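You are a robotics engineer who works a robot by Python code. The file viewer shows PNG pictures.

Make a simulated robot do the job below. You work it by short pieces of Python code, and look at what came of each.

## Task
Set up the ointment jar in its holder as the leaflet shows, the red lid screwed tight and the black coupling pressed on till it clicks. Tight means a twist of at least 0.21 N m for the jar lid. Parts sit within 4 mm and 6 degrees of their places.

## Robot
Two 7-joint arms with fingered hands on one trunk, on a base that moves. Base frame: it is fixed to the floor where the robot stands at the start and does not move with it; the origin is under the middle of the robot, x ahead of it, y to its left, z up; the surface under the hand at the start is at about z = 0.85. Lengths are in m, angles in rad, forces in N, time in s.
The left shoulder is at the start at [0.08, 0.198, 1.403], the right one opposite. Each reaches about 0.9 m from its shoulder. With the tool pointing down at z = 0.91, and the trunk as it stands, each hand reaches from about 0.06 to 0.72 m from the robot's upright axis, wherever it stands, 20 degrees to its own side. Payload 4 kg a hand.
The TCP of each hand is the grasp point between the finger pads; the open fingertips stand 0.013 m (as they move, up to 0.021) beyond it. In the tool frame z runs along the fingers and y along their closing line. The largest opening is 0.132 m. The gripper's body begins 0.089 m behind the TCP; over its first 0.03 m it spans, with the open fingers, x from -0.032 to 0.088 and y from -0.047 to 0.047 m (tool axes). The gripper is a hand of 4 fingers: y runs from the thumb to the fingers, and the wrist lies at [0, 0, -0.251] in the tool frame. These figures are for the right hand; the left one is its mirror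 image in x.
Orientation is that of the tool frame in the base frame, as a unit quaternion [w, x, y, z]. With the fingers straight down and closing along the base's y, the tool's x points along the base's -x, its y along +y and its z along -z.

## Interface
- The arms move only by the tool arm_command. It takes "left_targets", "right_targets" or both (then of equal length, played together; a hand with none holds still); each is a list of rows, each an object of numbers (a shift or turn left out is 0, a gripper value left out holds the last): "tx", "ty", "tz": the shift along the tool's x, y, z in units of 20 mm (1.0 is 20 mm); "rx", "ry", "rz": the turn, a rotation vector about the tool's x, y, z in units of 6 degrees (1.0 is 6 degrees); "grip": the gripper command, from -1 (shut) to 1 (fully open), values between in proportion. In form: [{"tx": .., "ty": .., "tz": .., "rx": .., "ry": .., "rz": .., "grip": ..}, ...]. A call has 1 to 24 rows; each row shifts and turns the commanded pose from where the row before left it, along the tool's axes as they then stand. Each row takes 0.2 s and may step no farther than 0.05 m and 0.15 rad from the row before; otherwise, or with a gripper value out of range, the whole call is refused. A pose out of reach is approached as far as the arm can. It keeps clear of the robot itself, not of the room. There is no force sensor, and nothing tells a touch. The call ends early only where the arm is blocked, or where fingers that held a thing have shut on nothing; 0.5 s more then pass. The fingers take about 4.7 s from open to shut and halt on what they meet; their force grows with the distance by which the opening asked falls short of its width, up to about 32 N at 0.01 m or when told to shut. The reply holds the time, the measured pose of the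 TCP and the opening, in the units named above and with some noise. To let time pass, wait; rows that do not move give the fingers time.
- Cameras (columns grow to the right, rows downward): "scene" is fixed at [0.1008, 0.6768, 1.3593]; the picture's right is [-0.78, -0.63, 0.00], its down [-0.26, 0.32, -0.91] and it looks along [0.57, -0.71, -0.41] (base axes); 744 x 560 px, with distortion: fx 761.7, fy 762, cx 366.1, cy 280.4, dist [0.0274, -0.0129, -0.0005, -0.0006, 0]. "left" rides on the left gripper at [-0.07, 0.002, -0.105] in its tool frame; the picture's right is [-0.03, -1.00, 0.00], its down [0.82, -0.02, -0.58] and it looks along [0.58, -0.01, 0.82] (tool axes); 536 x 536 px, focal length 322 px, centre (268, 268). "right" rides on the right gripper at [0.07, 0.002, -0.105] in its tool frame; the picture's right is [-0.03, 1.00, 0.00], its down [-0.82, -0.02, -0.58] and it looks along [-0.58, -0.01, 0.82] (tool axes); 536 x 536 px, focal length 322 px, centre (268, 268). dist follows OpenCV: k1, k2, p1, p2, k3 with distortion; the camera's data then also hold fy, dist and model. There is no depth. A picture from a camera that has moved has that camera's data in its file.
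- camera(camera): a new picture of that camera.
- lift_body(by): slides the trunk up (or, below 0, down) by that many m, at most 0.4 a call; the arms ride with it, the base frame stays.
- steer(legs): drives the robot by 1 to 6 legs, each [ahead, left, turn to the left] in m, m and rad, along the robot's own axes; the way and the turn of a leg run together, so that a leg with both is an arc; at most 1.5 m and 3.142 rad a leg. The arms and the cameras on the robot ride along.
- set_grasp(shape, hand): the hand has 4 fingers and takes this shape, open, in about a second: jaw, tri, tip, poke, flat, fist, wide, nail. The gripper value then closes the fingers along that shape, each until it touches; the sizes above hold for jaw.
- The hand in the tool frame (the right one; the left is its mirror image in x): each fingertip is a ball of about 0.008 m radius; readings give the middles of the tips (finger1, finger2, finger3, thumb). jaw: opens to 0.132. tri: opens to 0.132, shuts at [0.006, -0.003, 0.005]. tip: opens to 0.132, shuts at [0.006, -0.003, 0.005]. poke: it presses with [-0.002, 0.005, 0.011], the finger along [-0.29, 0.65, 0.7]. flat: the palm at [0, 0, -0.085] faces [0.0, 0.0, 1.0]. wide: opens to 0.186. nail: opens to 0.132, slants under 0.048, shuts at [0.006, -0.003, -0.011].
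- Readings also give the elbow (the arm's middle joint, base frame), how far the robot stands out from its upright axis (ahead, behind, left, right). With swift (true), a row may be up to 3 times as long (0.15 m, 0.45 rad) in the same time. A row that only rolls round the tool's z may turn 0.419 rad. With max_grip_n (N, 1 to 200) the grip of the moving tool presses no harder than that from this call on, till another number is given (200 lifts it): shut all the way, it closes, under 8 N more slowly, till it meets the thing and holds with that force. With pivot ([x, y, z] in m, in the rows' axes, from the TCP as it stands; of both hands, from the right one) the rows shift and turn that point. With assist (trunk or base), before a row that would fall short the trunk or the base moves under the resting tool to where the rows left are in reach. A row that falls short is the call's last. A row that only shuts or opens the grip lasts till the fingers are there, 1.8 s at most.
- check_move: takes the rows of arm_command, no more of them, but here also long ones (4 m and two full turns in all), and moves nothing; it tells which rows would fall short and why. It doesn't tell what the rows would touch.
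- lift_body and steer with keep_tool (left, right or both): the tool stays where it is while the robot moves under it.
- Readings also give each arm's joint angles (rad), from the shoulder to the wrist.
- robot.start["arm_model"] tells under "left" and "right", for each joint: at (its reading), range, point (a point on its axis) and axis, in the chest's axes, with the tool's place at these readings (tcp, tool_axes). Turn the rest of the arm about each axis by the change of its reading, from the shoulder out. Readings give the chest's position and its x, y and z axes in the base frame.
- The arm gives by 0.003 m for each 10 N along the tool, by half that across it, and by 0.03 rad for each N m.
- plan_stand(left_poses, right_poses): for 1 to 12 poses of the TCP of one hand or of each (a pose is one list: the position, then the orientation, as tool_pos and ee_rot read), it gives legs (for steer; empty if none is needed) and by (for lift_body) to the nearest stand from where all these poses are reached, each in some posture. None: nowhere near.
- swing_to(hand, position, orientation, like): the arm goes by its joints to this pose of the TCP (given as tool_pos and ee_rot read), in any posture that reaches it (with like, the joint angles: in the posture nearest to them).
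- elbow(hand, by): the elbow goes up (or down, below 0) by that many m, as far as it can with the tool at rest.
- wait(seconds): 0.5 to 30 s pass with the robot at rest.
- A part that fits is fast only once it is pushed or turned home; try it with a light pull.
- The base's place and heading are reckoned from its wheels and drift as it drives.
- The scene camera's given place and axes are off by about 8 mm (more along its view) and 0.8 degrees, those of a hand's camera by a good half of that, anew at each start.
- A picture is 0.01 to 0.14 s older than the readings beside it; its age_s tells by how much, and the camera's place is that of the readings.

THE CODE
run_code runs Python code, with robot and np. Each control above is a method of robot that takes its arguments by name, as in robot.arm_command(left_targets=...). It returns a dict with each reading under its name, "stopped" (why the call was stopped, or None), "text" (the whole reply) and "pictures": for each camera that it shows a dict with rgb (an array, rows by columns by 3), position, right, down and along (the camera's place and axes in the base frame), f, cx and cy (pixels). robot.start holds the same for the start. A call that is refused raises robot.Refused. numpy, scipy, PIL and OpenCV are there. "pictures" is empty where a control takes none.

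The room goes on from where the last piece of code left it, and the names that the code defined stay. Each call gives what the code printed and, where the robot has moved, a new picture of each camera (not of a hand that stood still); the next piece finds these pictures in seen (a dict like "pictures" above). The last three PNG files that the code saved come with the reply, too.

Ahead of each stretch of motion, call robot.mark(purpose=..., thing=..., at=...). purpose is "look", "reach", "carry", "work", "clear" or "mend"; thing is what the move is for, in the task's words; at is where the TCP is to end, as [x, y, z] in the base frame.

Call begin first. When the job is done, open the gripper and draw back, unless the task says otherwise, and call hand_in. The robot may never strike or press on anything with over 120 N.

Request:
begin()

```text
The code runs in /workdir/runs/start0.
t: 0.0
left_tool_pos: [0.3535, 0.1618, 0.9867]
left_ee_rot: [0.0, 0.0, 1.0, -0.001]
left_opening: 0.1319
left_shape: jaw
left_fingertips: [[-0.0175, 0.0737, 0.0049], [0.0176, 0.0741, 0.0049], [0.0188, -0.0732, 0.0059], [-0.0185, -0.0741, 0.0052]]
left_joint angles: [-0.127, -0.881, 1.335, 1.489, 2.136, 2.527, -2.45]
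left_elbow: [0.0596, 0.2026, 1.1624]
right_tool_pos: [0.3498, -0.1705, 1.0583]
right_ee_rot: [0.0, 0.0, 1.0, 0.0]
right_opening: 0.1316
right_shape: jaw
right_fingertips: [[0.0177, 0.0736, 0.0057], [-0.0181, 0.0746, 0.0046], [-0.018, -0.0739, 0.0052], [0.0181, -0.0742, 0.005]]
right_joint angles: [-0.103, -1.023, 1.642, 1.44, 1.855, 2.85, 0.387]
right_elbow: [0.0637, -0.1996, 1.1985]
trunk travel left (down, up): [-0.813, 0.027]
robot x, y, heading: [0.0004, -0.0003, 0.002]
stands out: [0.447, 0.275, 0.275, 0.275]
chest position: [0.0005, -0.0001, 1.4029]
chest axes: [[1.0, 0.0, -0.0007], [0.0, 1.0, 0.0], [0.0007, 0.0, 1.0]]
at 0 s; pictures: scene, right, left
```

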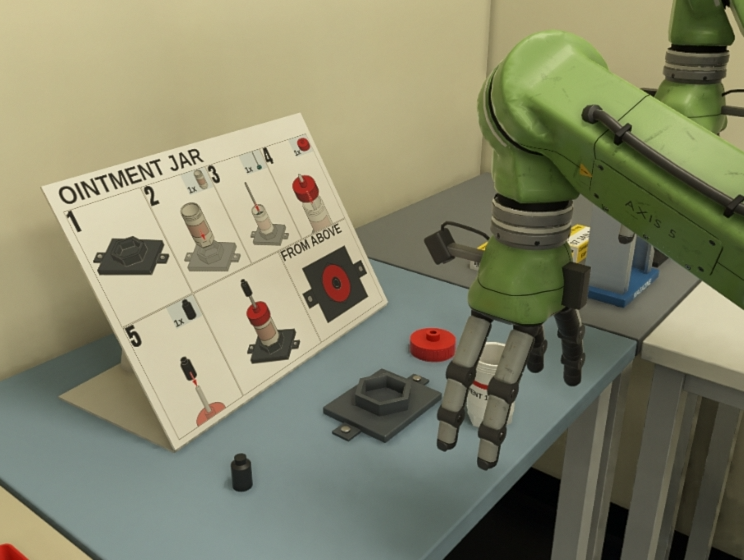

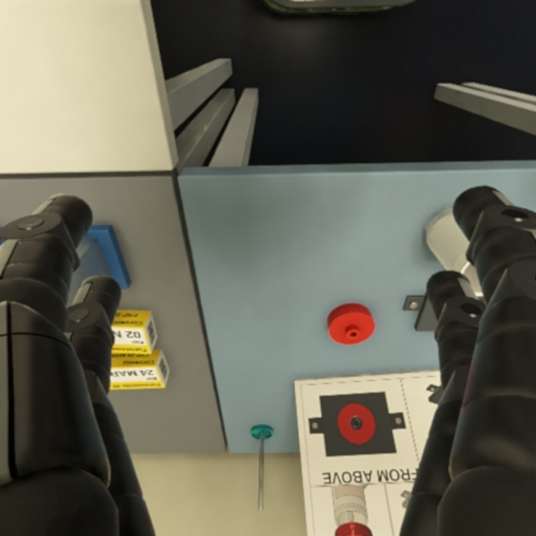

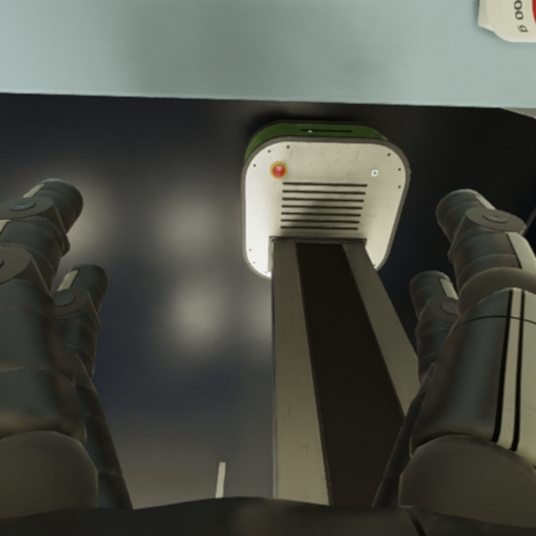

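```python
from PIL import Image
import numpy as np
P=robot.start['pictures']
print(robot.start.keys())
for k,v in P.items():
    print(k,{a:b for a,b in v.items() if a!='rgb'})
def crop(rgb,box,s,name):
    im=Image.fromarray(rgb).crop(box); im=im.resize((int(im.width*s),int(im.height*s)),Image.BICUBIC); im.save(name)
crop(P['scene']['rgb'],(30,100,400,460),3.5,'a.png')
crop(P['scene']['rgb'],(200,300,560,520),3.5,'b.png')
crop(P['right']['rgb'],(220,180,536,536),3.5,'c.png')
print(robot.start['arm_model'])
```

```text
dict_keys(['stopped', 'text', 't', 'left_tool_pos', 'left_ee_rot', 'left_opening', 'left_shape', 'left_fingertips', 'left_joint angles', 'left_elbow', 'right_tool_pos', 'right_ee_rot', 'right_opening', 'right_shape', 'right_fingertips', 'right_joint angles', 'right_elbow', 'trunk travel left (down, up)', 'robot x, y, heading', 'stands out', 'chest position', 'chest axes', 'pictures', 'arm_model'])
scene {'position': array([0.1008, 0.6768, 1.3593]), 'right': array([-0.7788, -0.6273,  0.    ]), 'down': array([-0.2592,  0.3217, -0.9107]), 'along': array([ 0.5713, -0.7092, -0.4131]), 'f': 761.7, 'cx': 366.1, 'cy': 280.4, 'fy': 762.0, 'dist': array([ 0.0274, -0.0129, -0.0005, -0.0006,  0.    ]), 'model': 'radial', 'age_s': 0.069}
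right {'position': array([ 0.2809, -0.1674,  1.1642]), 'right': array([2.520e-02, 9.997e-01, 1.000e-04]), 'down': array([ 0.8161, -0.0207,  0.5776]), 'along': array([ 0.5775, -0.0145, -0.8163]), 'f': 321.9, 'cx': 268.0, 'cy': 268.0, 'age_s': 0.039}
left {'position': array([0.4218, 0.1638, 1.0923]), 'right': array([ 0.0255, -0.9997, -0.    ]), 'down': array([-0.8155, -0.0209,  0.5783]), 'along': array([-0.5781, -0.0148, -0.8158]), 'f': 321.9, 'cx': 268.0, 'cy': 268.0, 'age_s': 0.032}
{'left': {'at': [-0.12689, -0.88069, 1.33518, 1.48807, 2.13576, 2.52811, -2.44992], 'range': [[-1.8675, 1.8675], [-1.15192, 2.16421], [-0.45379, 1.65806], [0.03491, 2.56563], [-2.86234, 2.86234], [-2.86234, 2.86234], [-3.00197, 3.00197]], 'point': [[0.0789, 0.1976, 0.1002], [0.079, 0.1976, 0.0002], [-0.0494, 0.2139, -0.1068], [0.0559, 0.2005, -0.2418], [0.1591, 0.1873, -0.2398], [0.3508, 0.1629, -0.1643], [0.3509, 0.1629, -0.2343]], 'axis': [[-0.0007, 0.0, 1.0], [-0.1265, -0.992, -0.0001], [-0.1265, -0.992, -0.0001], [-0.1265, -0.992, -0.0001], [-0.9239, 0.1179, -0.364], [-0.6675, 0.5524, 0.4992], [-0.0011, 0.0004, 1.0]], 'slides': [False, False, False, False, False, False, False], 'tcp': [0.3511, 0.1628, -0.4157], 'tool_axes': [[-1.0, -0.0001, -0.0011], [-0.0001, 1.0, -0.0004], [0.0011, -0.0004, -1.0]]}, 'right': {'at': [-0.10263, -1.02346, 1.64235, 1.43937, 1.85546, 2.851, 0.38711], 'range': [[-1.8675, 1.8675], [-1.15192, 2.16421], [-0.45379, 1.65806], [0.03491, 2.56563], [-2.86234, 2.86234], [-2.86234, 2.86234], [-3.00197, 3.00197]], 'point': [[0.0789, -0.1975, 0.1002], [0.079, -0.1975, 0.0002], [-0.0636, -0.2122, -0.0873], [0.0626, -0.1992, -0.2031], [0.1652, -0.1887, -0.1891], [0.3475, -0.1699, -0.0919], [0.3475, -0.1699, -0.1619]], 'axis': [[0.0007, 0.0, -1.0], [0.1024, -0.9947, 0.0001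], [0.1024, -0.9947, 0.0001], [0.1024, -0.9947, 0.0001], [0.8786, 0.0905, 0.4689], [0.8022, 0.3269, -0.4996], [0.0008, -0.0001, -1.0]], 'slides': [False, False, False, False, False, False, False], 'tcp': [0.3477, -0.1699, -0.3432], 'tool_axes': [[-1.0, 0.0, -0.0008], [0.0, 1.0, -0.0001], [0.0008, -0.0001, -1.0]]}}
at 0 s; pictures: a.png, b.png, c.png
```

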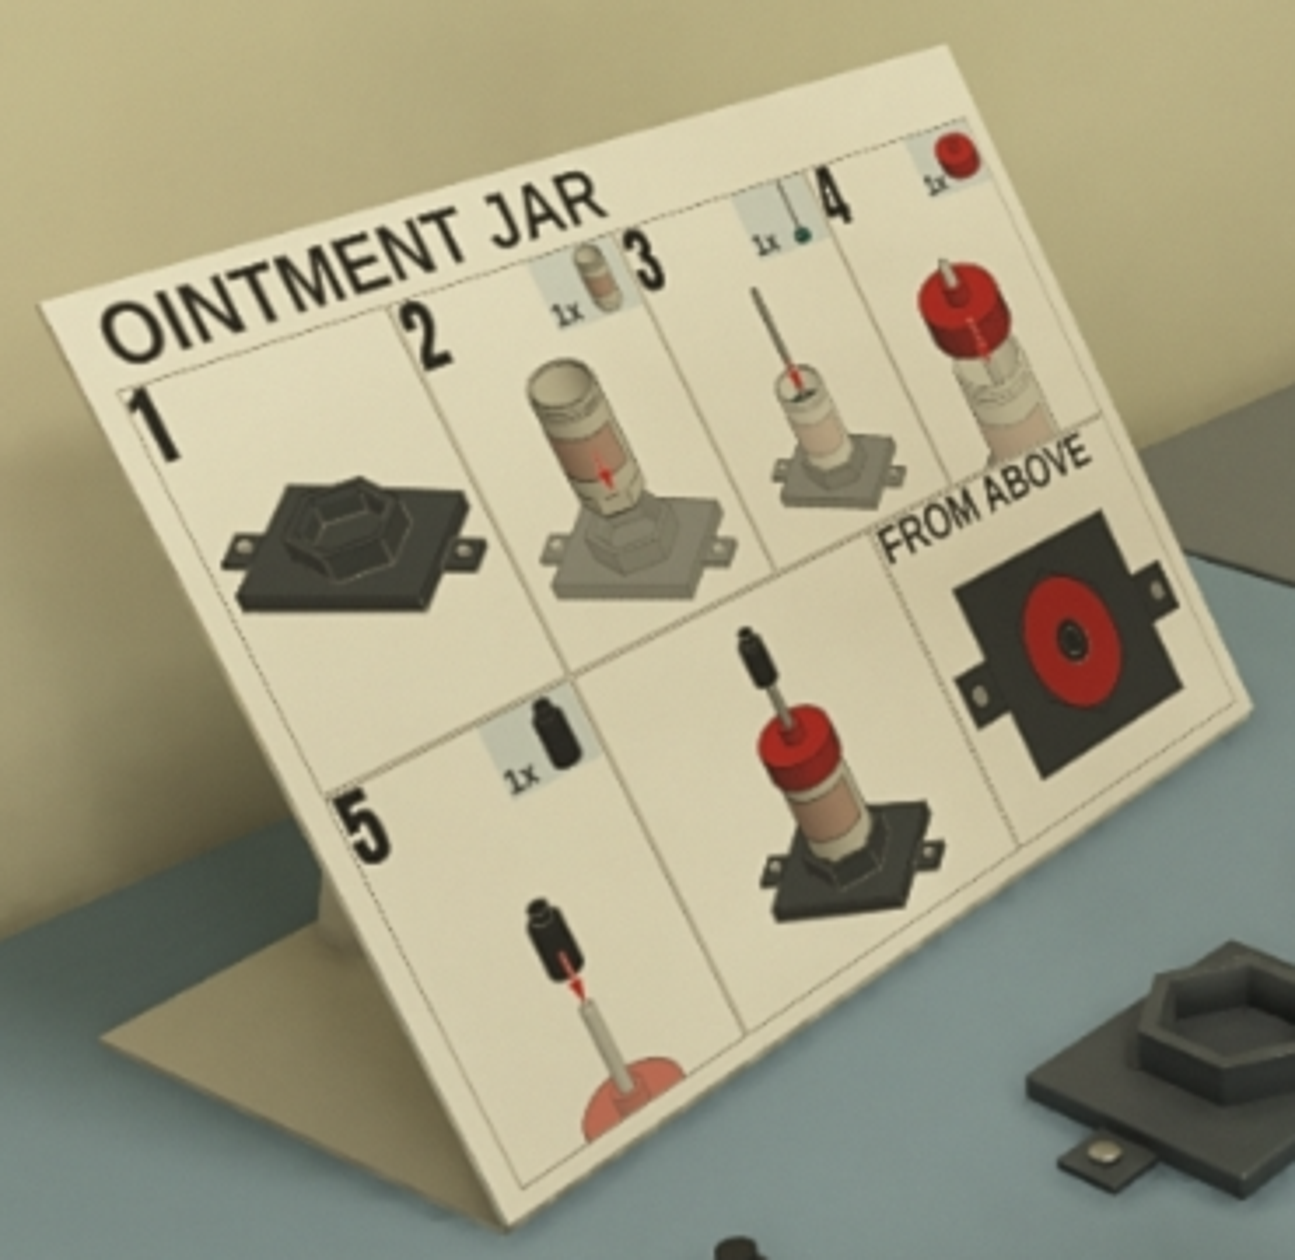

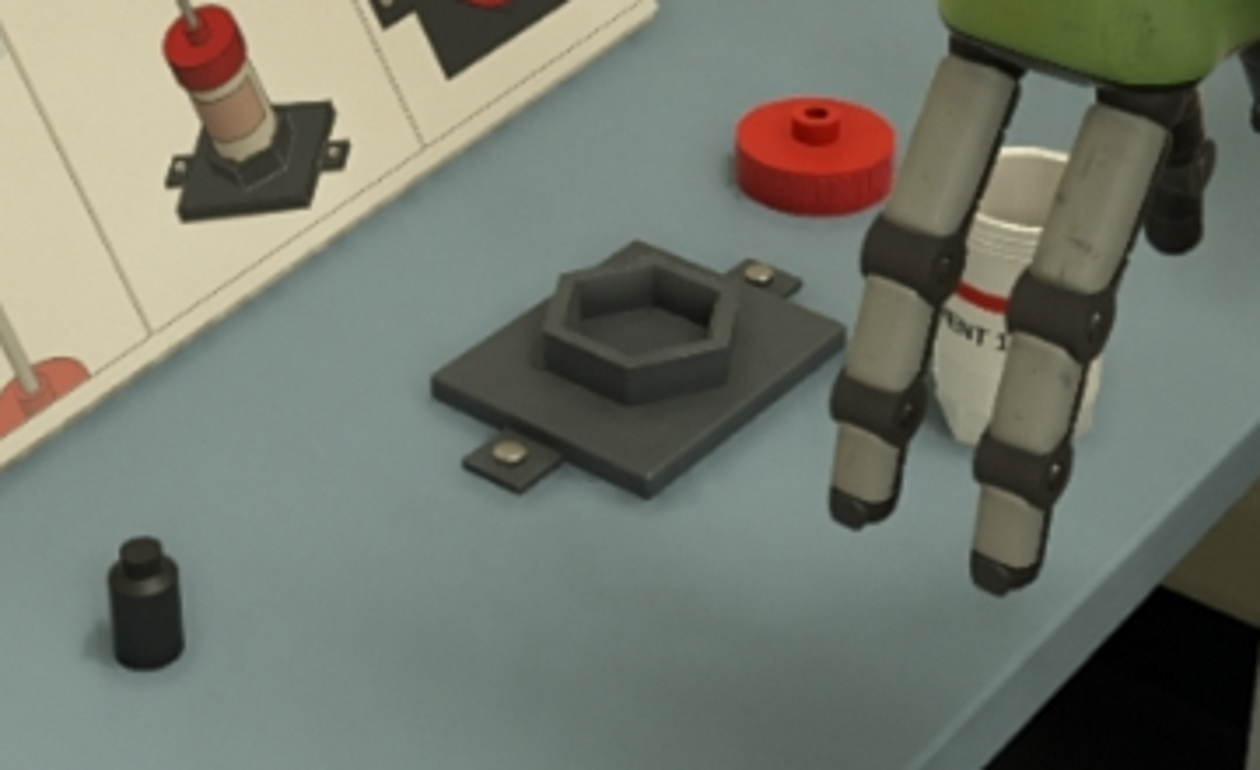

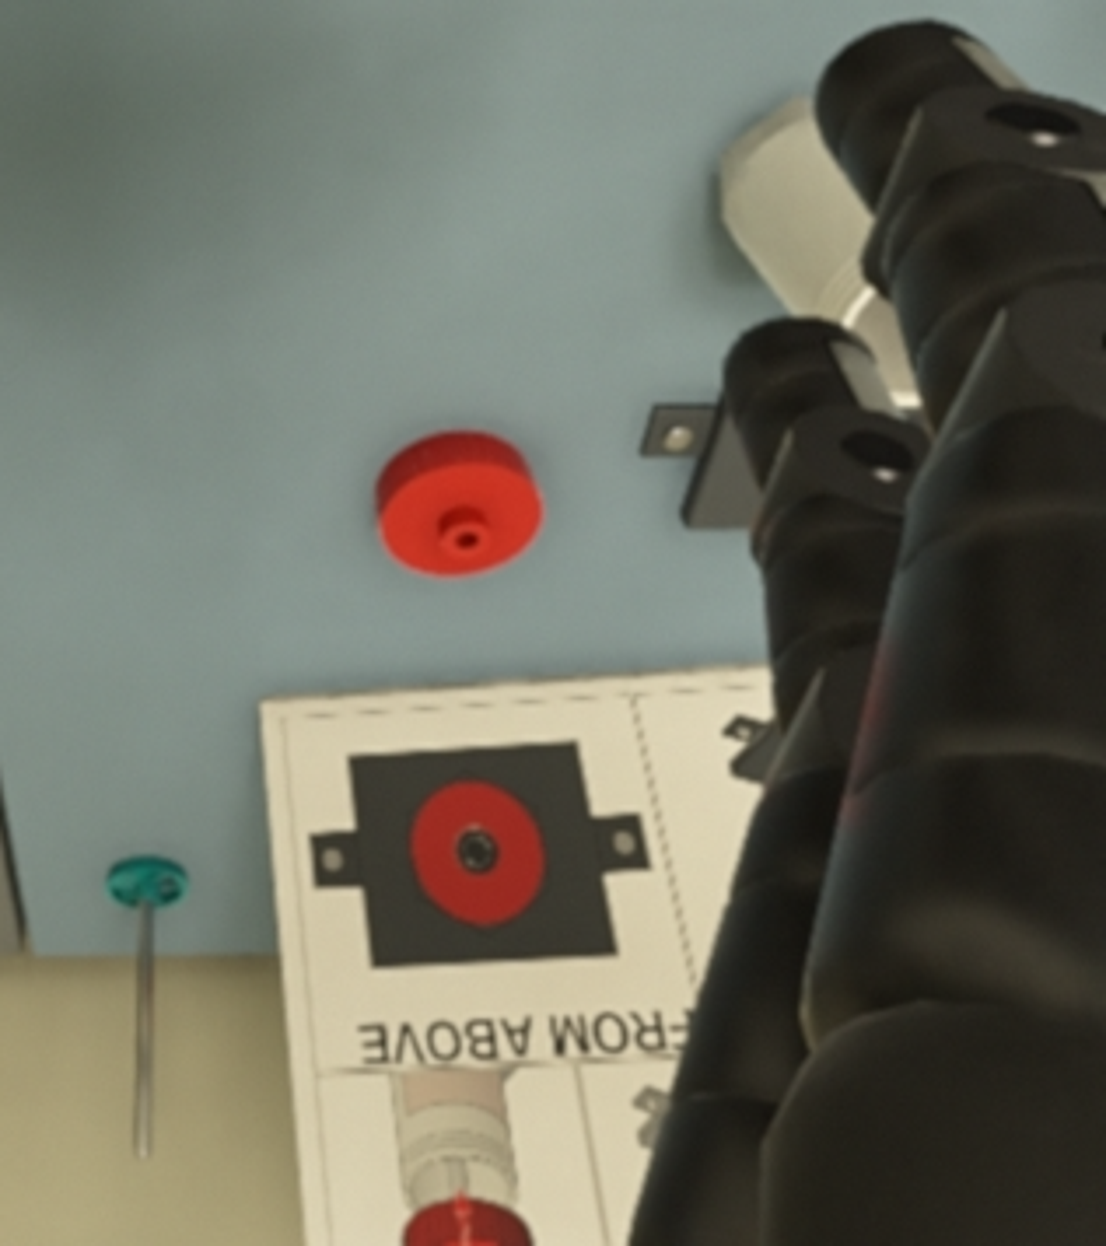

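```python
import cv2
from scipy.spatial.transform import Rotation as Rot
def ray(c,u,v):
    fy=c.get('fy',c['f'])
    if 'dist' in c:
        K=np.array([[c['f'],0,c['cx']],[0,fy,c['cy']],[0,0,1]])
        x,y=cv2.undistortPoints(np.array([[[u,v]]],float),K,np.array(c['dist'])).ravel()
    else:
        x,y=(u-c['cx'])/c['f'],(v-c['cy'])/fy
    d=np.array(c['along'])+x*np.array(c['right'])+y*np.array(c['down'])
    return np.array(c['position']),d/np.linalg.norm(d)
def onz(c,u,v,z):
    o,d=ray(c,u,v); return o+d*(z-o[2])/d[2]
def proj(c,p):
    p=np.atleast_2d(p)-np.array(c['position'])
    X=p@np.array(c['right']);Y=p@np.array(c['down']);Z=p@np.array(c['along'])
    x,y=X/Z,Y/Z
    if 'dist' in c:
        k1,k2,p1,p2,k3=c['dist']; r2=x*x+y*y; g=1+k1*r2+k2*r2**2+k3*r2**3
        x,y=x*g+2*p1*x*y+p2*(r2+2*x*x), y*g+p1*(r2+2*y*y)+2*p2*x*y
    return np.stack([c['cx']+c['f']*x,c['cy']+c.get('fy',c['f'])*y],-1)
def tri(obs):
    A=np.zeros((3,3));b=np.zeros(3);L=[]
    for c,u,v in obs:
        o,d=ray(c,u,v);M=np.eye(3)-np.outer(d,d);A+=M;b+=M@o;L.append((o,M))
    p=np.linalg.solve(A,b)
    return p,[np.linalg.norm(M@(p-o)) for o,M in L]
S=P['scene'];R=P['right'];Lc=P['left']
np.set_printoptions(precision=4,suppress=True)
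print('lid hole',tri([(S,200+816/3.5,300+113/3.5),(R,220+467/3.5,180+540/3.5)]))
print('screw',tri([(S,200+758/3.5,300+271/3.5),(R,220+678/3.5,180+438/3.5)]))
print('leaflet corner',tri([(S,30+1252/3.5,100+708/3.5),(R,220+261/3.5,180+703/3.5)]))
for n,(u,v) in dict(coupl=(148,650),screw1=(509,452),screw2=(758,271),c1=(432,397),c2=(648,499),c3=(846,345)).items():
    print(n,onz(S,200+u/3.5,300+v/3.5,0.85))
print('stirrer',onz(R,220+147/3.5,180+882/3.5,0.853))
print('table edge',onz(R,180,170,.85),onz(R,530,160,.85),onz(R,228,452,.85),onz(Lc,0,93,.85),onz(Lc,500,107,.85))
crop(Lc['rgb'],(436,0,536,100),8,'a.png')
crop(S['rgb'],(430,320,540,450),8,'b.png')
crop(R['rgb'],(390,180,520,340),7,'c.png')
```

```text
lid hole (array([ 0.5864, -0.0675,  0.8823]), [np.float64(0.0009823464143224213), np.float64(0.0009823464143224666)])
screw (array([0.5581, 0.009 , 0.8611]), [np.float64(0.000754262952543635), np.float64(0.0007542629525436946)])
leaflet corner (array([ 0.7141, -0.1372,  0.8595]), [np.float64(0.0019832640398908968), np.float64(0.001983264039890853)])
coupl [0.5868 0.2735 0.85  ]
screw1 [0.568  0.1341 0.85  ]
screw2 [ 0.5694 -0.0065  0.85  ]
c1 [0.608  0.1265 0.85  ]
c2 [0.5177 0.1258 0.85  ]
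c3 [0.5178 0.0137 0.85  ]
stirrer [ 0.8728 -0.1934  0.853 ]
table edge [ 0.3829 -0.2565  0.85  ] [0.3818 0.0834 0.85  ] [ 0.9536 -0.2647  0.85  ] [0.3884 0.3415 0.85  ] [0.3885 0.0049 0.85  ]
at 0 s; pictures: a.png, b.png, c.png
```

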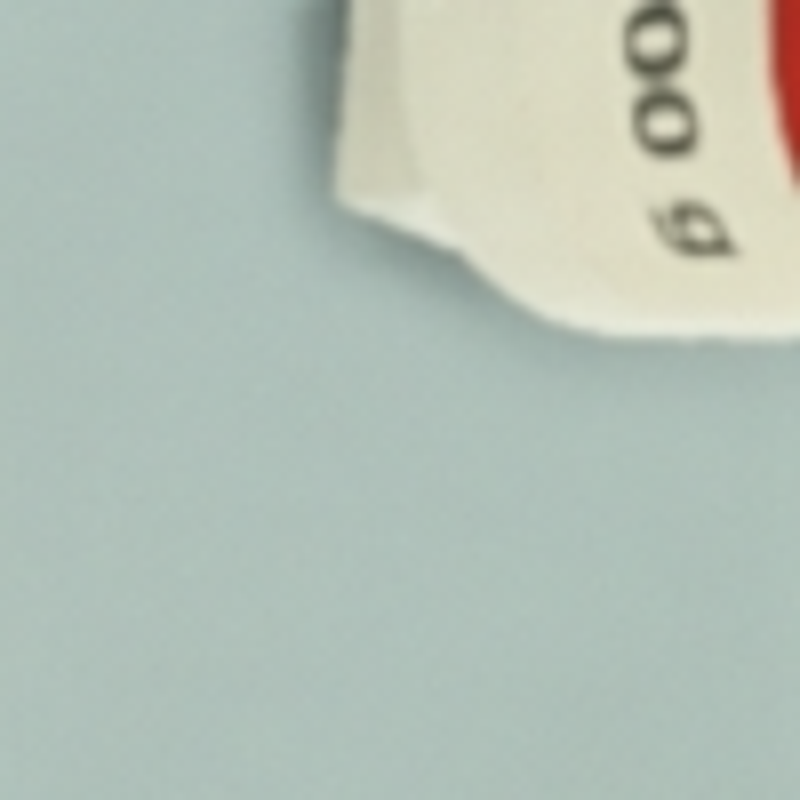

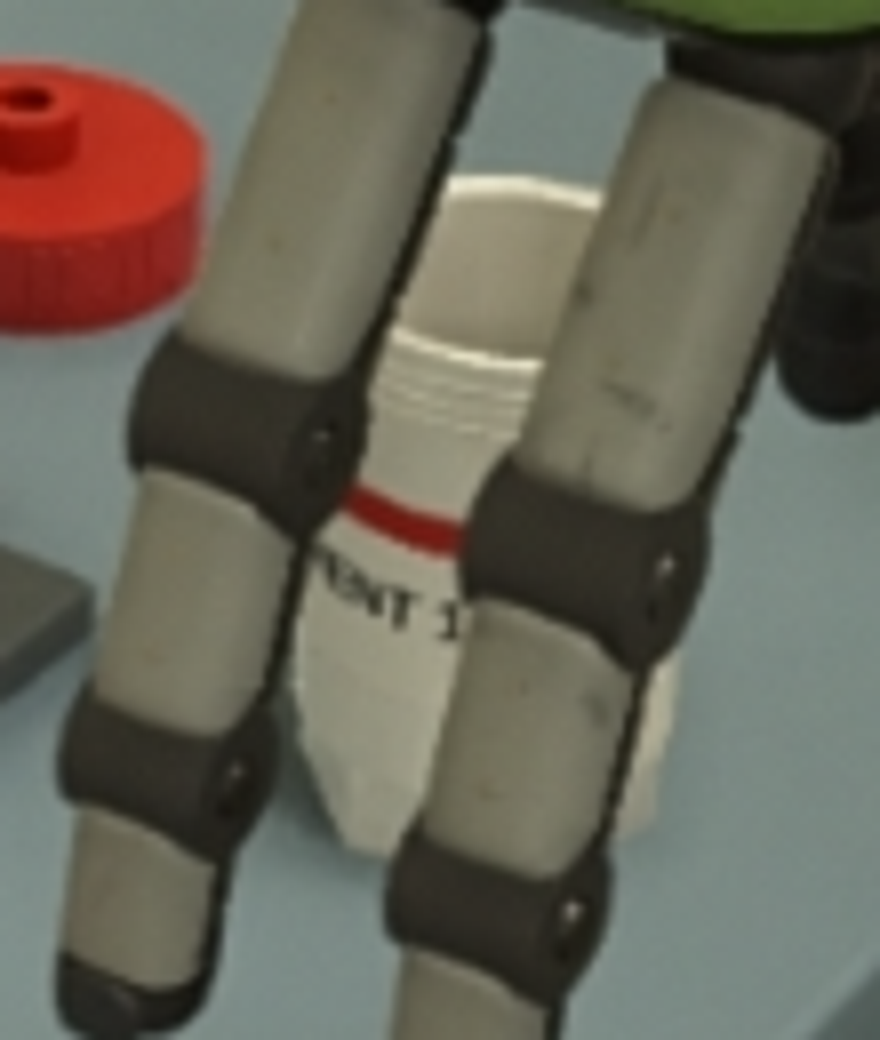

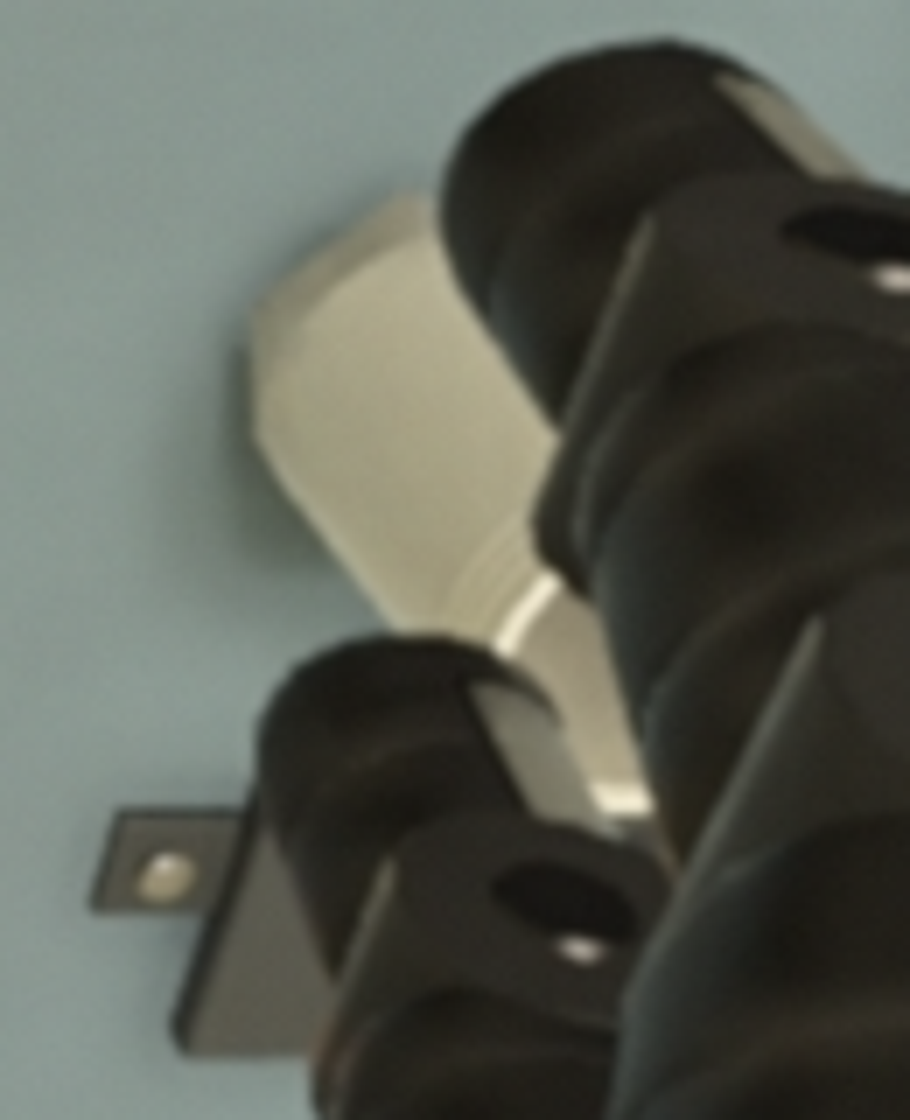

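```python
o,d=ray(R,220+143/3.5,180+1158/3.5); print('stirrer top',o+d*(0.868-o[0])/d[0])
print('disc',onz(R,220+106/3.5,180+882/3.5,0.855),onz(R,220+189/3.5,180+882/3.5,0.855))
for uv in [(250,88),(258,90),(258,103),(228,89),(222,59),(436,86),(434,98),(463,83),(340,14),(270,5),(412,3)]:
    print(uv,onz(R,*uv,0.0))
for uv in [(245,170),(410,190),(320,137),(320,122),(245,250),(385,255)]:
    print('base',uv,onz(Lc,*uv,0.3),onz(Lc,*uv,0.2),onz(Lc,*uv,0.05))
AM=robot.start['arm_model']
def fk(h,q,chest=np.array([0,0,1.403]),full=False):
    m=AM[h];Rm=np.eye(3);t=np.zeros(3);pts=[]
    for i in range(7):
        a=np.array(m['axis'][i]);a=a/np.linalg.norm(a);p=np.array(m['point'][i])
        pts.append(Rm@p+t+chest)
        Ri=Rot.from_rotvec(a*(q[i]-m['at'][i])).as_matrix()
        t=Rm@(p-Ri@p)+t;Rm=Rm@Ri
    pos=Rm@np.array(m['tcp'])+t+chest;Rt=Rm@np.array(m['tool_axes']).T
    return (pos,Rt,pts) if full else (pos,Rt)
from scipy.optimize import least_squares
def ik(h,pos,Rt,chest,q0=None):
    m=AM[h];lo,hi=np.array(m['range']).T
    q0=np.clip(np.array(m['at'] if q0 is None else q0),lo+.02,hi-.02)
    def f(q):
        p,Rr=fk(h,q,chest);return np.r_[(p-pos),0.3*Rot.from_matrix(Rr@Rt.T).as_rotvec(),0.001*(q-q0)]
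    s=least_squares(f,q0,bounds=(lo+.01,hi-.01));return s.x,np.linalg.norm(s.fun[:6])
RD=np.diag([-1.,1,-1])
def Rdown(yaw): return Rot.from_euler('z',yaw,degrees=True).as_matrix()@RD
for ch in [(0.2,0.0,1.403),(0.2,0.06,1.403),(0.2,0.06,1.43),(0.22,0.08,1.43)]:
    print(ch)
    for p in [(0.868,-0.193,0.98),(0.868,-0.193,1.05),(0.56,0.075,1.12),(0.455,0.04,1.0),(0.586,-0.068,1.05)]:
        print('  ',p,*ik('right',np.array(p),RD,np.array(ch)))
print(robot.plan_stand(right_poses=[[0.868,-0.193,0.98,0,0,1,0],[0.56,0.075,1.12,0,0,1,0],[0.455,0.04,1.0,0,0,1,0]])['text'])
crop(R['rgb'],(140,0,536,200),3,'a.png')
crop(R['rgb'],(230,415,300,520),10,'b.png')
crop(S['rgb'],(430,320,744,560),3,'c.png')
```

```text
stirrer top [ 0.868  -0.1931  0.9769]
disc [ 0.8684 -0.2148  0.855 ] [ 0.8695 -0.1712  0.855 ]
(250, 88) [ 0.4033 -0.2275  0.    ]
(258, 90) [ 0.4095 -0.2024  0.    ]
(258, 103) [ 0.4467 -0.204   0.    ]
(228, 89) [ 0.4043 -0.2976  0.    ]
(222, 59) [ 0.3239 -0.308   0.    ]
(436, 86) [0.4126 0.3613 0.    ]
(434, 98) [0.4465 0.3642 0.    ]
(463, 83) [0.4064 0.444  0.    ]
(340, 14) [0.2252 0.0389 0.    ]
(270, 5) [ 0.2004 -0.1596  0.    ]
(412, 3) [0.206  0.2379 0.    ]
base (245, 170) [0.1569 0.2141 0.3   ] [0.1234 0.2205 0.2   ] [0.0733 0.23   0.05  ]
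base (410, 190) [ 0.1158 -0.2098  0.3   ] [ 0.0771 -0.2569  0.2   ] [ 0.0192 -0.3277  0.05  ]
base (320, 137) [0.2393 0.0373 0.3   ] [0.2163 0.0214 0.2   ] [ 0.1817 -0.0026  0.05  ]
base (320, 122) [0.2718 0.0412 0.3   ] [0.2529 0.0257 0.2   ] [0.2245 0.0025 0.05  ]
base (245, 250) [-0.0773  0.2178  0.3   ] [-0.1403  0.2246  0.2   ] [-0.2348  0.2348  0.05  ]
base (385, 255) [-0.0842 -0.1924  0.3   ] [-0.148  -0.2374  0.2   ] [-0.2438 -0.3049  0.05  ]
(0.2, 0.0, 1.403)
   (0.868, -0.193, 0.98) [-0.0077  0.7534  0.3662  0.5397  2.4583  2.04    0.895 ] 4.298948234722409e-05
   (0.868, -0.193, 1.05) [-0.0077  0.7454  0.4954  0.583   2.2991  2.3026  0.7358] 3.369518598206499e-05
   (0.56, 0.075, 1.12) [-0.7702 -0.3702  1.6481  0.8182  1.8549  2.8523  1.0538] 0.022755669377186084
   (0.455, 0.04, 1.0) [-0.9335 -0.6597  1.1584  1.5594  1.855   2.8523  1.2171] 1.1626070127788496e-05
   (0.586, -0.068, 1.05) [-0.3994 -0.6721  1.5366  1.1933  1.8546  2.8523  0.6828] 4.0841512590857436e-06
(0.2, 0.06, 1.403)
   (0.868, -0.193, 0.98) [0.0939 0.7743 0.3489 0.526  2.4663 2.0252 0.8014] 4.5003605223967855e-05
   (0.868, -0.193, 1.05) [0.0939 0.7627 0.4834 0.5683 2.3099 2.2862 0.645 ] 3.4735555275286586e-05
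   (0.56, 0.075, 1.12) [-0.6476 -0.6196  1.6481  1.1066  1.8549  2.8523  0.9312] 0.03674892889587622
   (0.455, 0.04, 1.0) [-0.7901 -0.8212  1.1363  1.7429  1.8549  2.8523  1.0736] 1.2924631787443335e-05
   (0.586, -0.068, 1.05) [-0.2228 -0.7685  1.561   1.2653  1.8545  2.8523  0.5061] 2.5780759452399016e-06
(0.2, 0.06, 1.43)
   (0.868, -0.193, 0.98) [0.0939 0.8062 0.2716 0.4955 2.5237 1.9153 0.8588] 5.424042695076518e-05
   (0.868, -0.193, 1.05) [0.0939 0.7576 0.4397 0.5579 2.3723 2.188  0.7075] 3.740801433772152e-05
   (0.56, 0.075, 1.12) [-0.6476 -0.6174  1.6481  1.0615  1.8548  2.8523  0.9312] 0.016729076356530342
   (0.455, 0.04, 1.0) [-0.7901 -0.7787  1.023   1.7579  2.0175  2.6722  1.2362] 1.591196144628711e-05
   (0.586, -0.068, 1.05) [-0.2228 -0.7015  1.391   1.3508  1.9154  2.7867  0.567 ] 3.924532904231102e-06
(0.22, 0.08, 1.43)
   (0.868, -0.193, 0.98) [0.1319 0.6559 0.4141 0.5627 2.4795 2.0007 0.7767] 3.747584573461984e-05
   (0.868, -0.193, 1.05) [0.1319 0.6326 0.5582 0.6118 2.3229 2.2664 0.6201] 2.8981767902416573e-05
   (0.56, 0.075, 1.12) [-0.6357 -0.7767  1.6481  1.2354  1.8548  2.8523  0.9192] 0.0220080896831272
   (0.455, 0.04, 1.0) [-0.7907 -0.869   0.9934  1.8669  2.0417  2.6438  1.261 ] 1.779468937342267e-05
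   (0.586, -0.068, 1.05) [-0.1709 -0.8142  1.4127  1.4375  1.928   2.7728  0.5278] 3.644719166664754e-06
legs: None
by: None
at 0 s; pictures: scene, a.png, b.png, c.png
```

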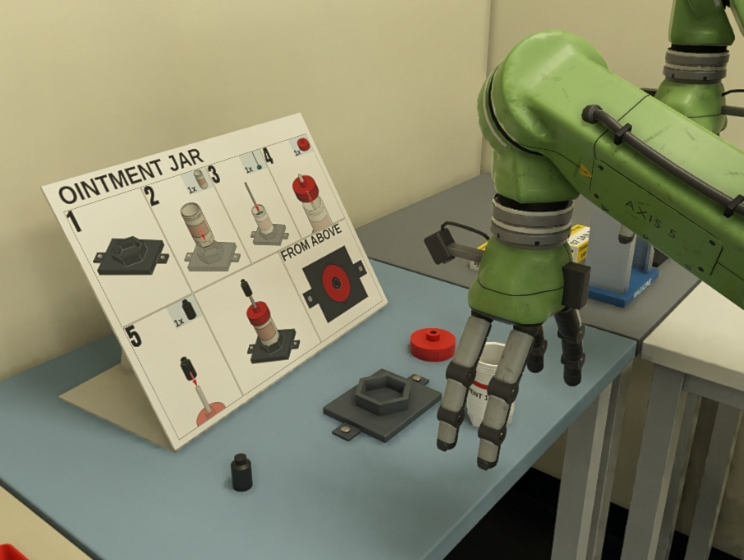

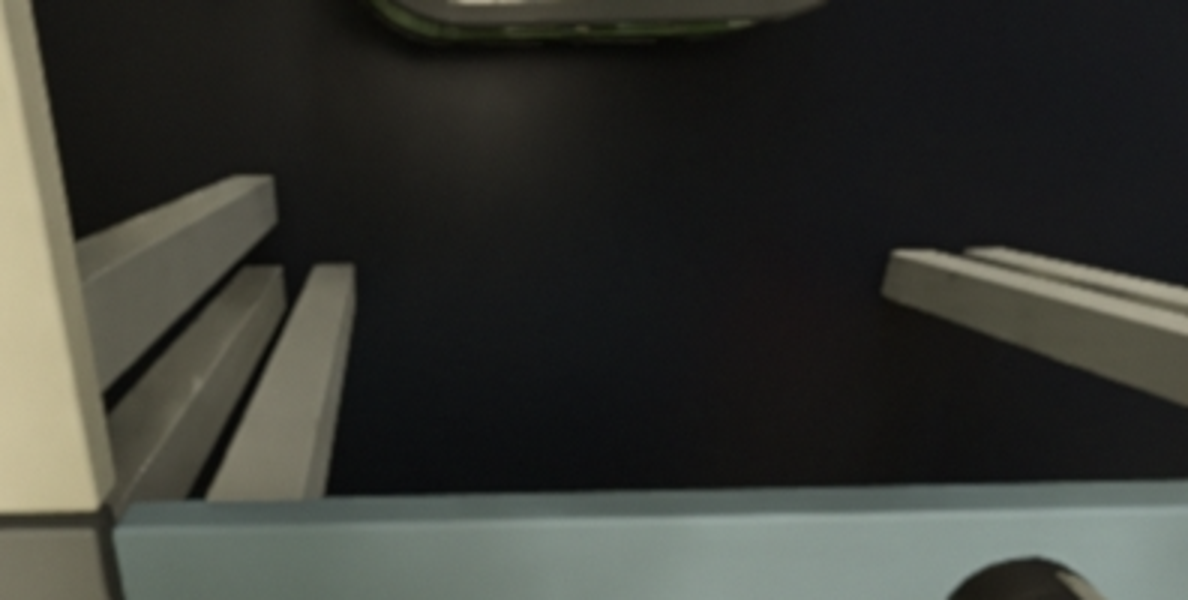

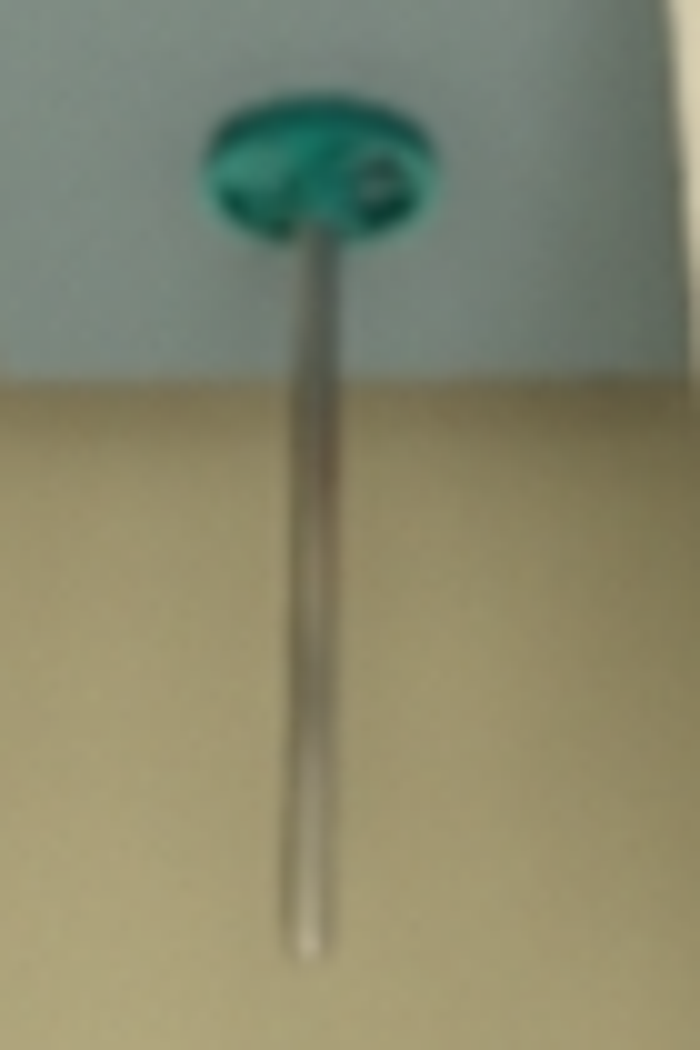

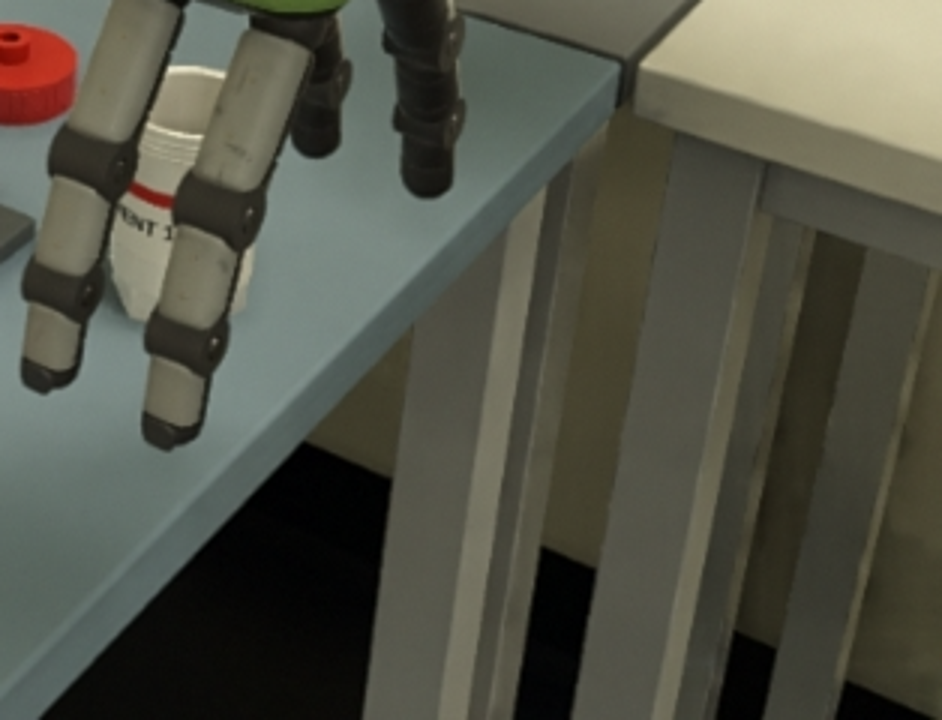

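```python
r=robot.camera(camera='right'); print(r.keys()); print(r['text'])
import time
def q2R(q): return Rot.from_quat([q[1],q[2],q[3],q[0]]).as_matrix()
def R2q(Rm):
    q=Rot.from_matrix(Rm).as_quat(); return [q[3],q[0],q[1],q[2]]
for i in range(4):
    r=robot.camera(camera='right'); c=r['pictures']['right']; print(c['position'],c['along'],c['right'],r.get('right_tool_pos'),r.get('t'))
```

```text
dict_keys(['stopped', 'text', 'taken', 'pictures'])
taken
[ 0.2809 -0.1674  1.1642] [ 0.5775 -0.0145 -0.8163] [0.0252 0.9997 0.0001] None None
[ 0.2809 -0.1674  1.1642] [ 0.5775 -0.0145 -0.8163] [0.0252 0.9997 0.0001] None None
[ 0.2809 -0.1674  1.1642] [ 0.5775 -0.0145 -0.8163] [0.0252 0.9997 0.0001] None None
[ 0.2809 -0.1674  1.1642] [ 0.5775 -0.0145 -0.8163] [0.0252 0.9997 0.0001] None None
at 0 s; pictures: none, as the robot has not moved
```

```python
def shot(name,n=8):
    acc=0
    for i in range(n):
        c=robot.camera(camera=name)['pictures'][name]; acc=acc+c['rgb'].astype(float)
    c=dict(c); c['f32']=acc/n; c['rgb']=np.clip(acc/n+.5,0,255).astype(np.uint8); return c
V={}
def snap(key,r):
    V[key]={n:shot(n) for n in ('scene','right','left')}; V[key]['r']={k:v for k,v in r.items() if k!='pictures'}; return V[key]
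snap('start',robot.start)
print(np.abs(V['start']['scene']['f32']-S['rgb']).mean())
robot.mark(purpose='reach',thing='ointment jar',at=[0.45,-0.13,1.058])
r=robot.steer(legs=[[0.10,0.04,0]]); print(r['text'])
snap('s1',r);last=r
```

```text
0.6615397385432668
t: 1.8
left_tool_pos: [0.4544, 0.2058, 0.985]
left_ee_rot: [-0.002, -0.001, 1.0, -0.001]
left_opening: 0.1319
left_shape: jaw
left_fingertips: [[-0.0175, 0.0737, 0.0049], [0.0176, 0.0741, 0.0049], [0.0188, -0.0732, 0.0059], [-0.0185, -0.0741, 0.0052]]
left_joint angles: [-0.127, -0.88, 1.337, 1.485, 2.135, 2.531, -2.452]
left_elbow: [0.1565, 0.2441, 1.1639]
right_tool_pos: [0.4531, -0.1266, 1.058]
right_ee_rot: [-0.002, -0.002, 1.0, -0.001]
right_opening: 0.1316
right_shape: jaw
right_fingertips: [[0.0177, 0.0736, 0.0057], [-0.0181, 0.0746, 0.0046], [-0.018, -0.0739, 0.0052], [0.0181, -0.0742, 0.005]]
right_joint angles: [-0.101, -1.025, 1.644, 1.436, 1.855, 2.852, 0.386]
right_elbow: [0.1621, -0.1584, 1.1991]
trunk travel left (down, up): [-0.813, 0.027]
robot x, y, heading: [0.0993, 0.0463, 0.0]
stands out: [0.451, 0.275, 0.275, 0.275]
chest position: [0.1064, 0.043, 1.4043]
chest axes: [[1.0, 0.0019, -0.0036], [-0.0019, 1.0, -0.001], [0.0036, 0.001, 1.0]]
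at 2 s; pictures: scene, right, left
```

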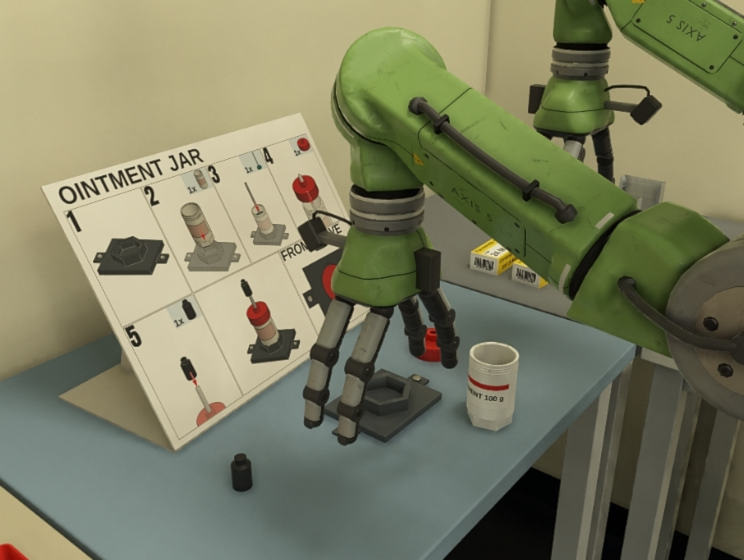

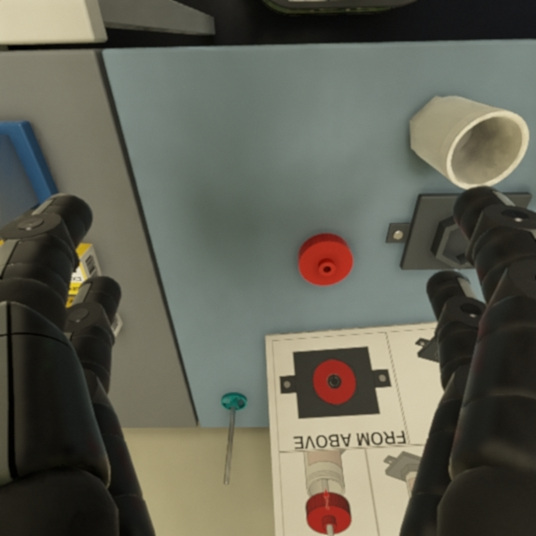

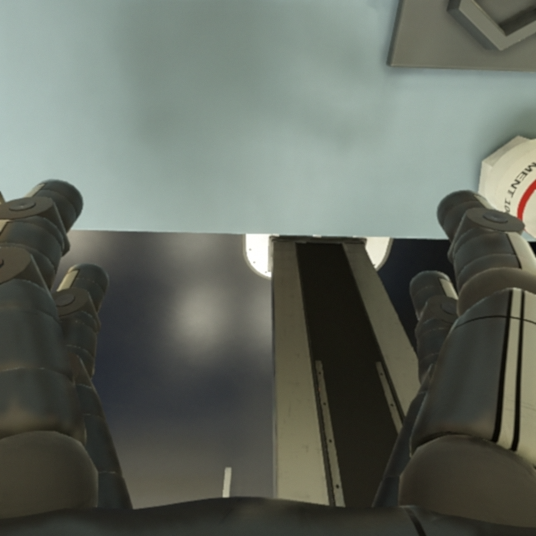

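```python
from PIL import ImageDraw
def zoom(c,box,s,name=None,lines=(),pts=(),gam=None,grid=True,lohi=None):
    a=c['f32'] if 'f32' in c else c['rgb'].astype(float)
    x0,y0,x1,y1=[int(b) for b in box]; x0=max(x0,0);y0=max(y0,0);a=a[y0:y1,x0:x1]
    if lohi: a=np.clip((a-lohi[0])/(lohi[1]-lohi[0]),0,1)*255
    if gam: a=255*(a/255)**gam
    a=cv2.resize(a.astype(np.float32),None,fx=s,fy=s,interpolation=cv2.INTER_CUBIC)
    im=Image.fromarray(np.clip(a,0,255).astype(np.uint8));d=ImageDraw.Draw(im)
    T=lambda u,v:((u-x0+.5)*s,(v-y0+.5)*s)
    if grid:
        st=10 if s>=4 else 50
        for u in range((x0//st+1)*st,x1,st): d.line([(T(u,0)[0],0),(T(u,0)[0],8)],fill='yellow');d.text((T(u,0)[0]+2,8),str(u),fill='yellow')
        for v in range((y0//st+1)*st,y1,st): d.line([(0,T(0,v)[1]),(8,T(0,v)[1])],fill='yellow');d.text((10,T(0,v)[1]-4),str(v),fill='yellow')
    for L in lines:
        uv=proj(c,L); d.line([T(*p) for p in uv],fill=(0,255,255),width=1)
    for p in pts:
        x,y=T(*(p if len(p)==2 else proj(c,p)[0])); d.ellipse([x-1.5,y-1.5,x+1.5,y+1.5],fill=(255,0,255))
    if name: im.save(name)
    return im
def side(ims,name):
    W=sum(i.width for i in ims)+6*(len(ims)-1);H=max(i.height for i in ims);o=Image.new('RGB',(W,H));x=0
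    for i in ims: o.paste(i,(x,0));x+=i.width+6
    o.save(name)
def uz(box,s,x,y): return (box[0]+x/s-.5, box[1]+y/s-.5)
v=V['s1']
zoom(v['scene'],(450,330,540,440),10,'a.png',lohi=(70,220))
zoom(v['right'],(376,80,536,280),6,'b.png',lohi=(20,220))
zoom(v['left'],(376,0,536,240),5,'c.png',lohi=(40,255))
```

```text
at 2 s; pictures: a.png, b.png, c.png
```

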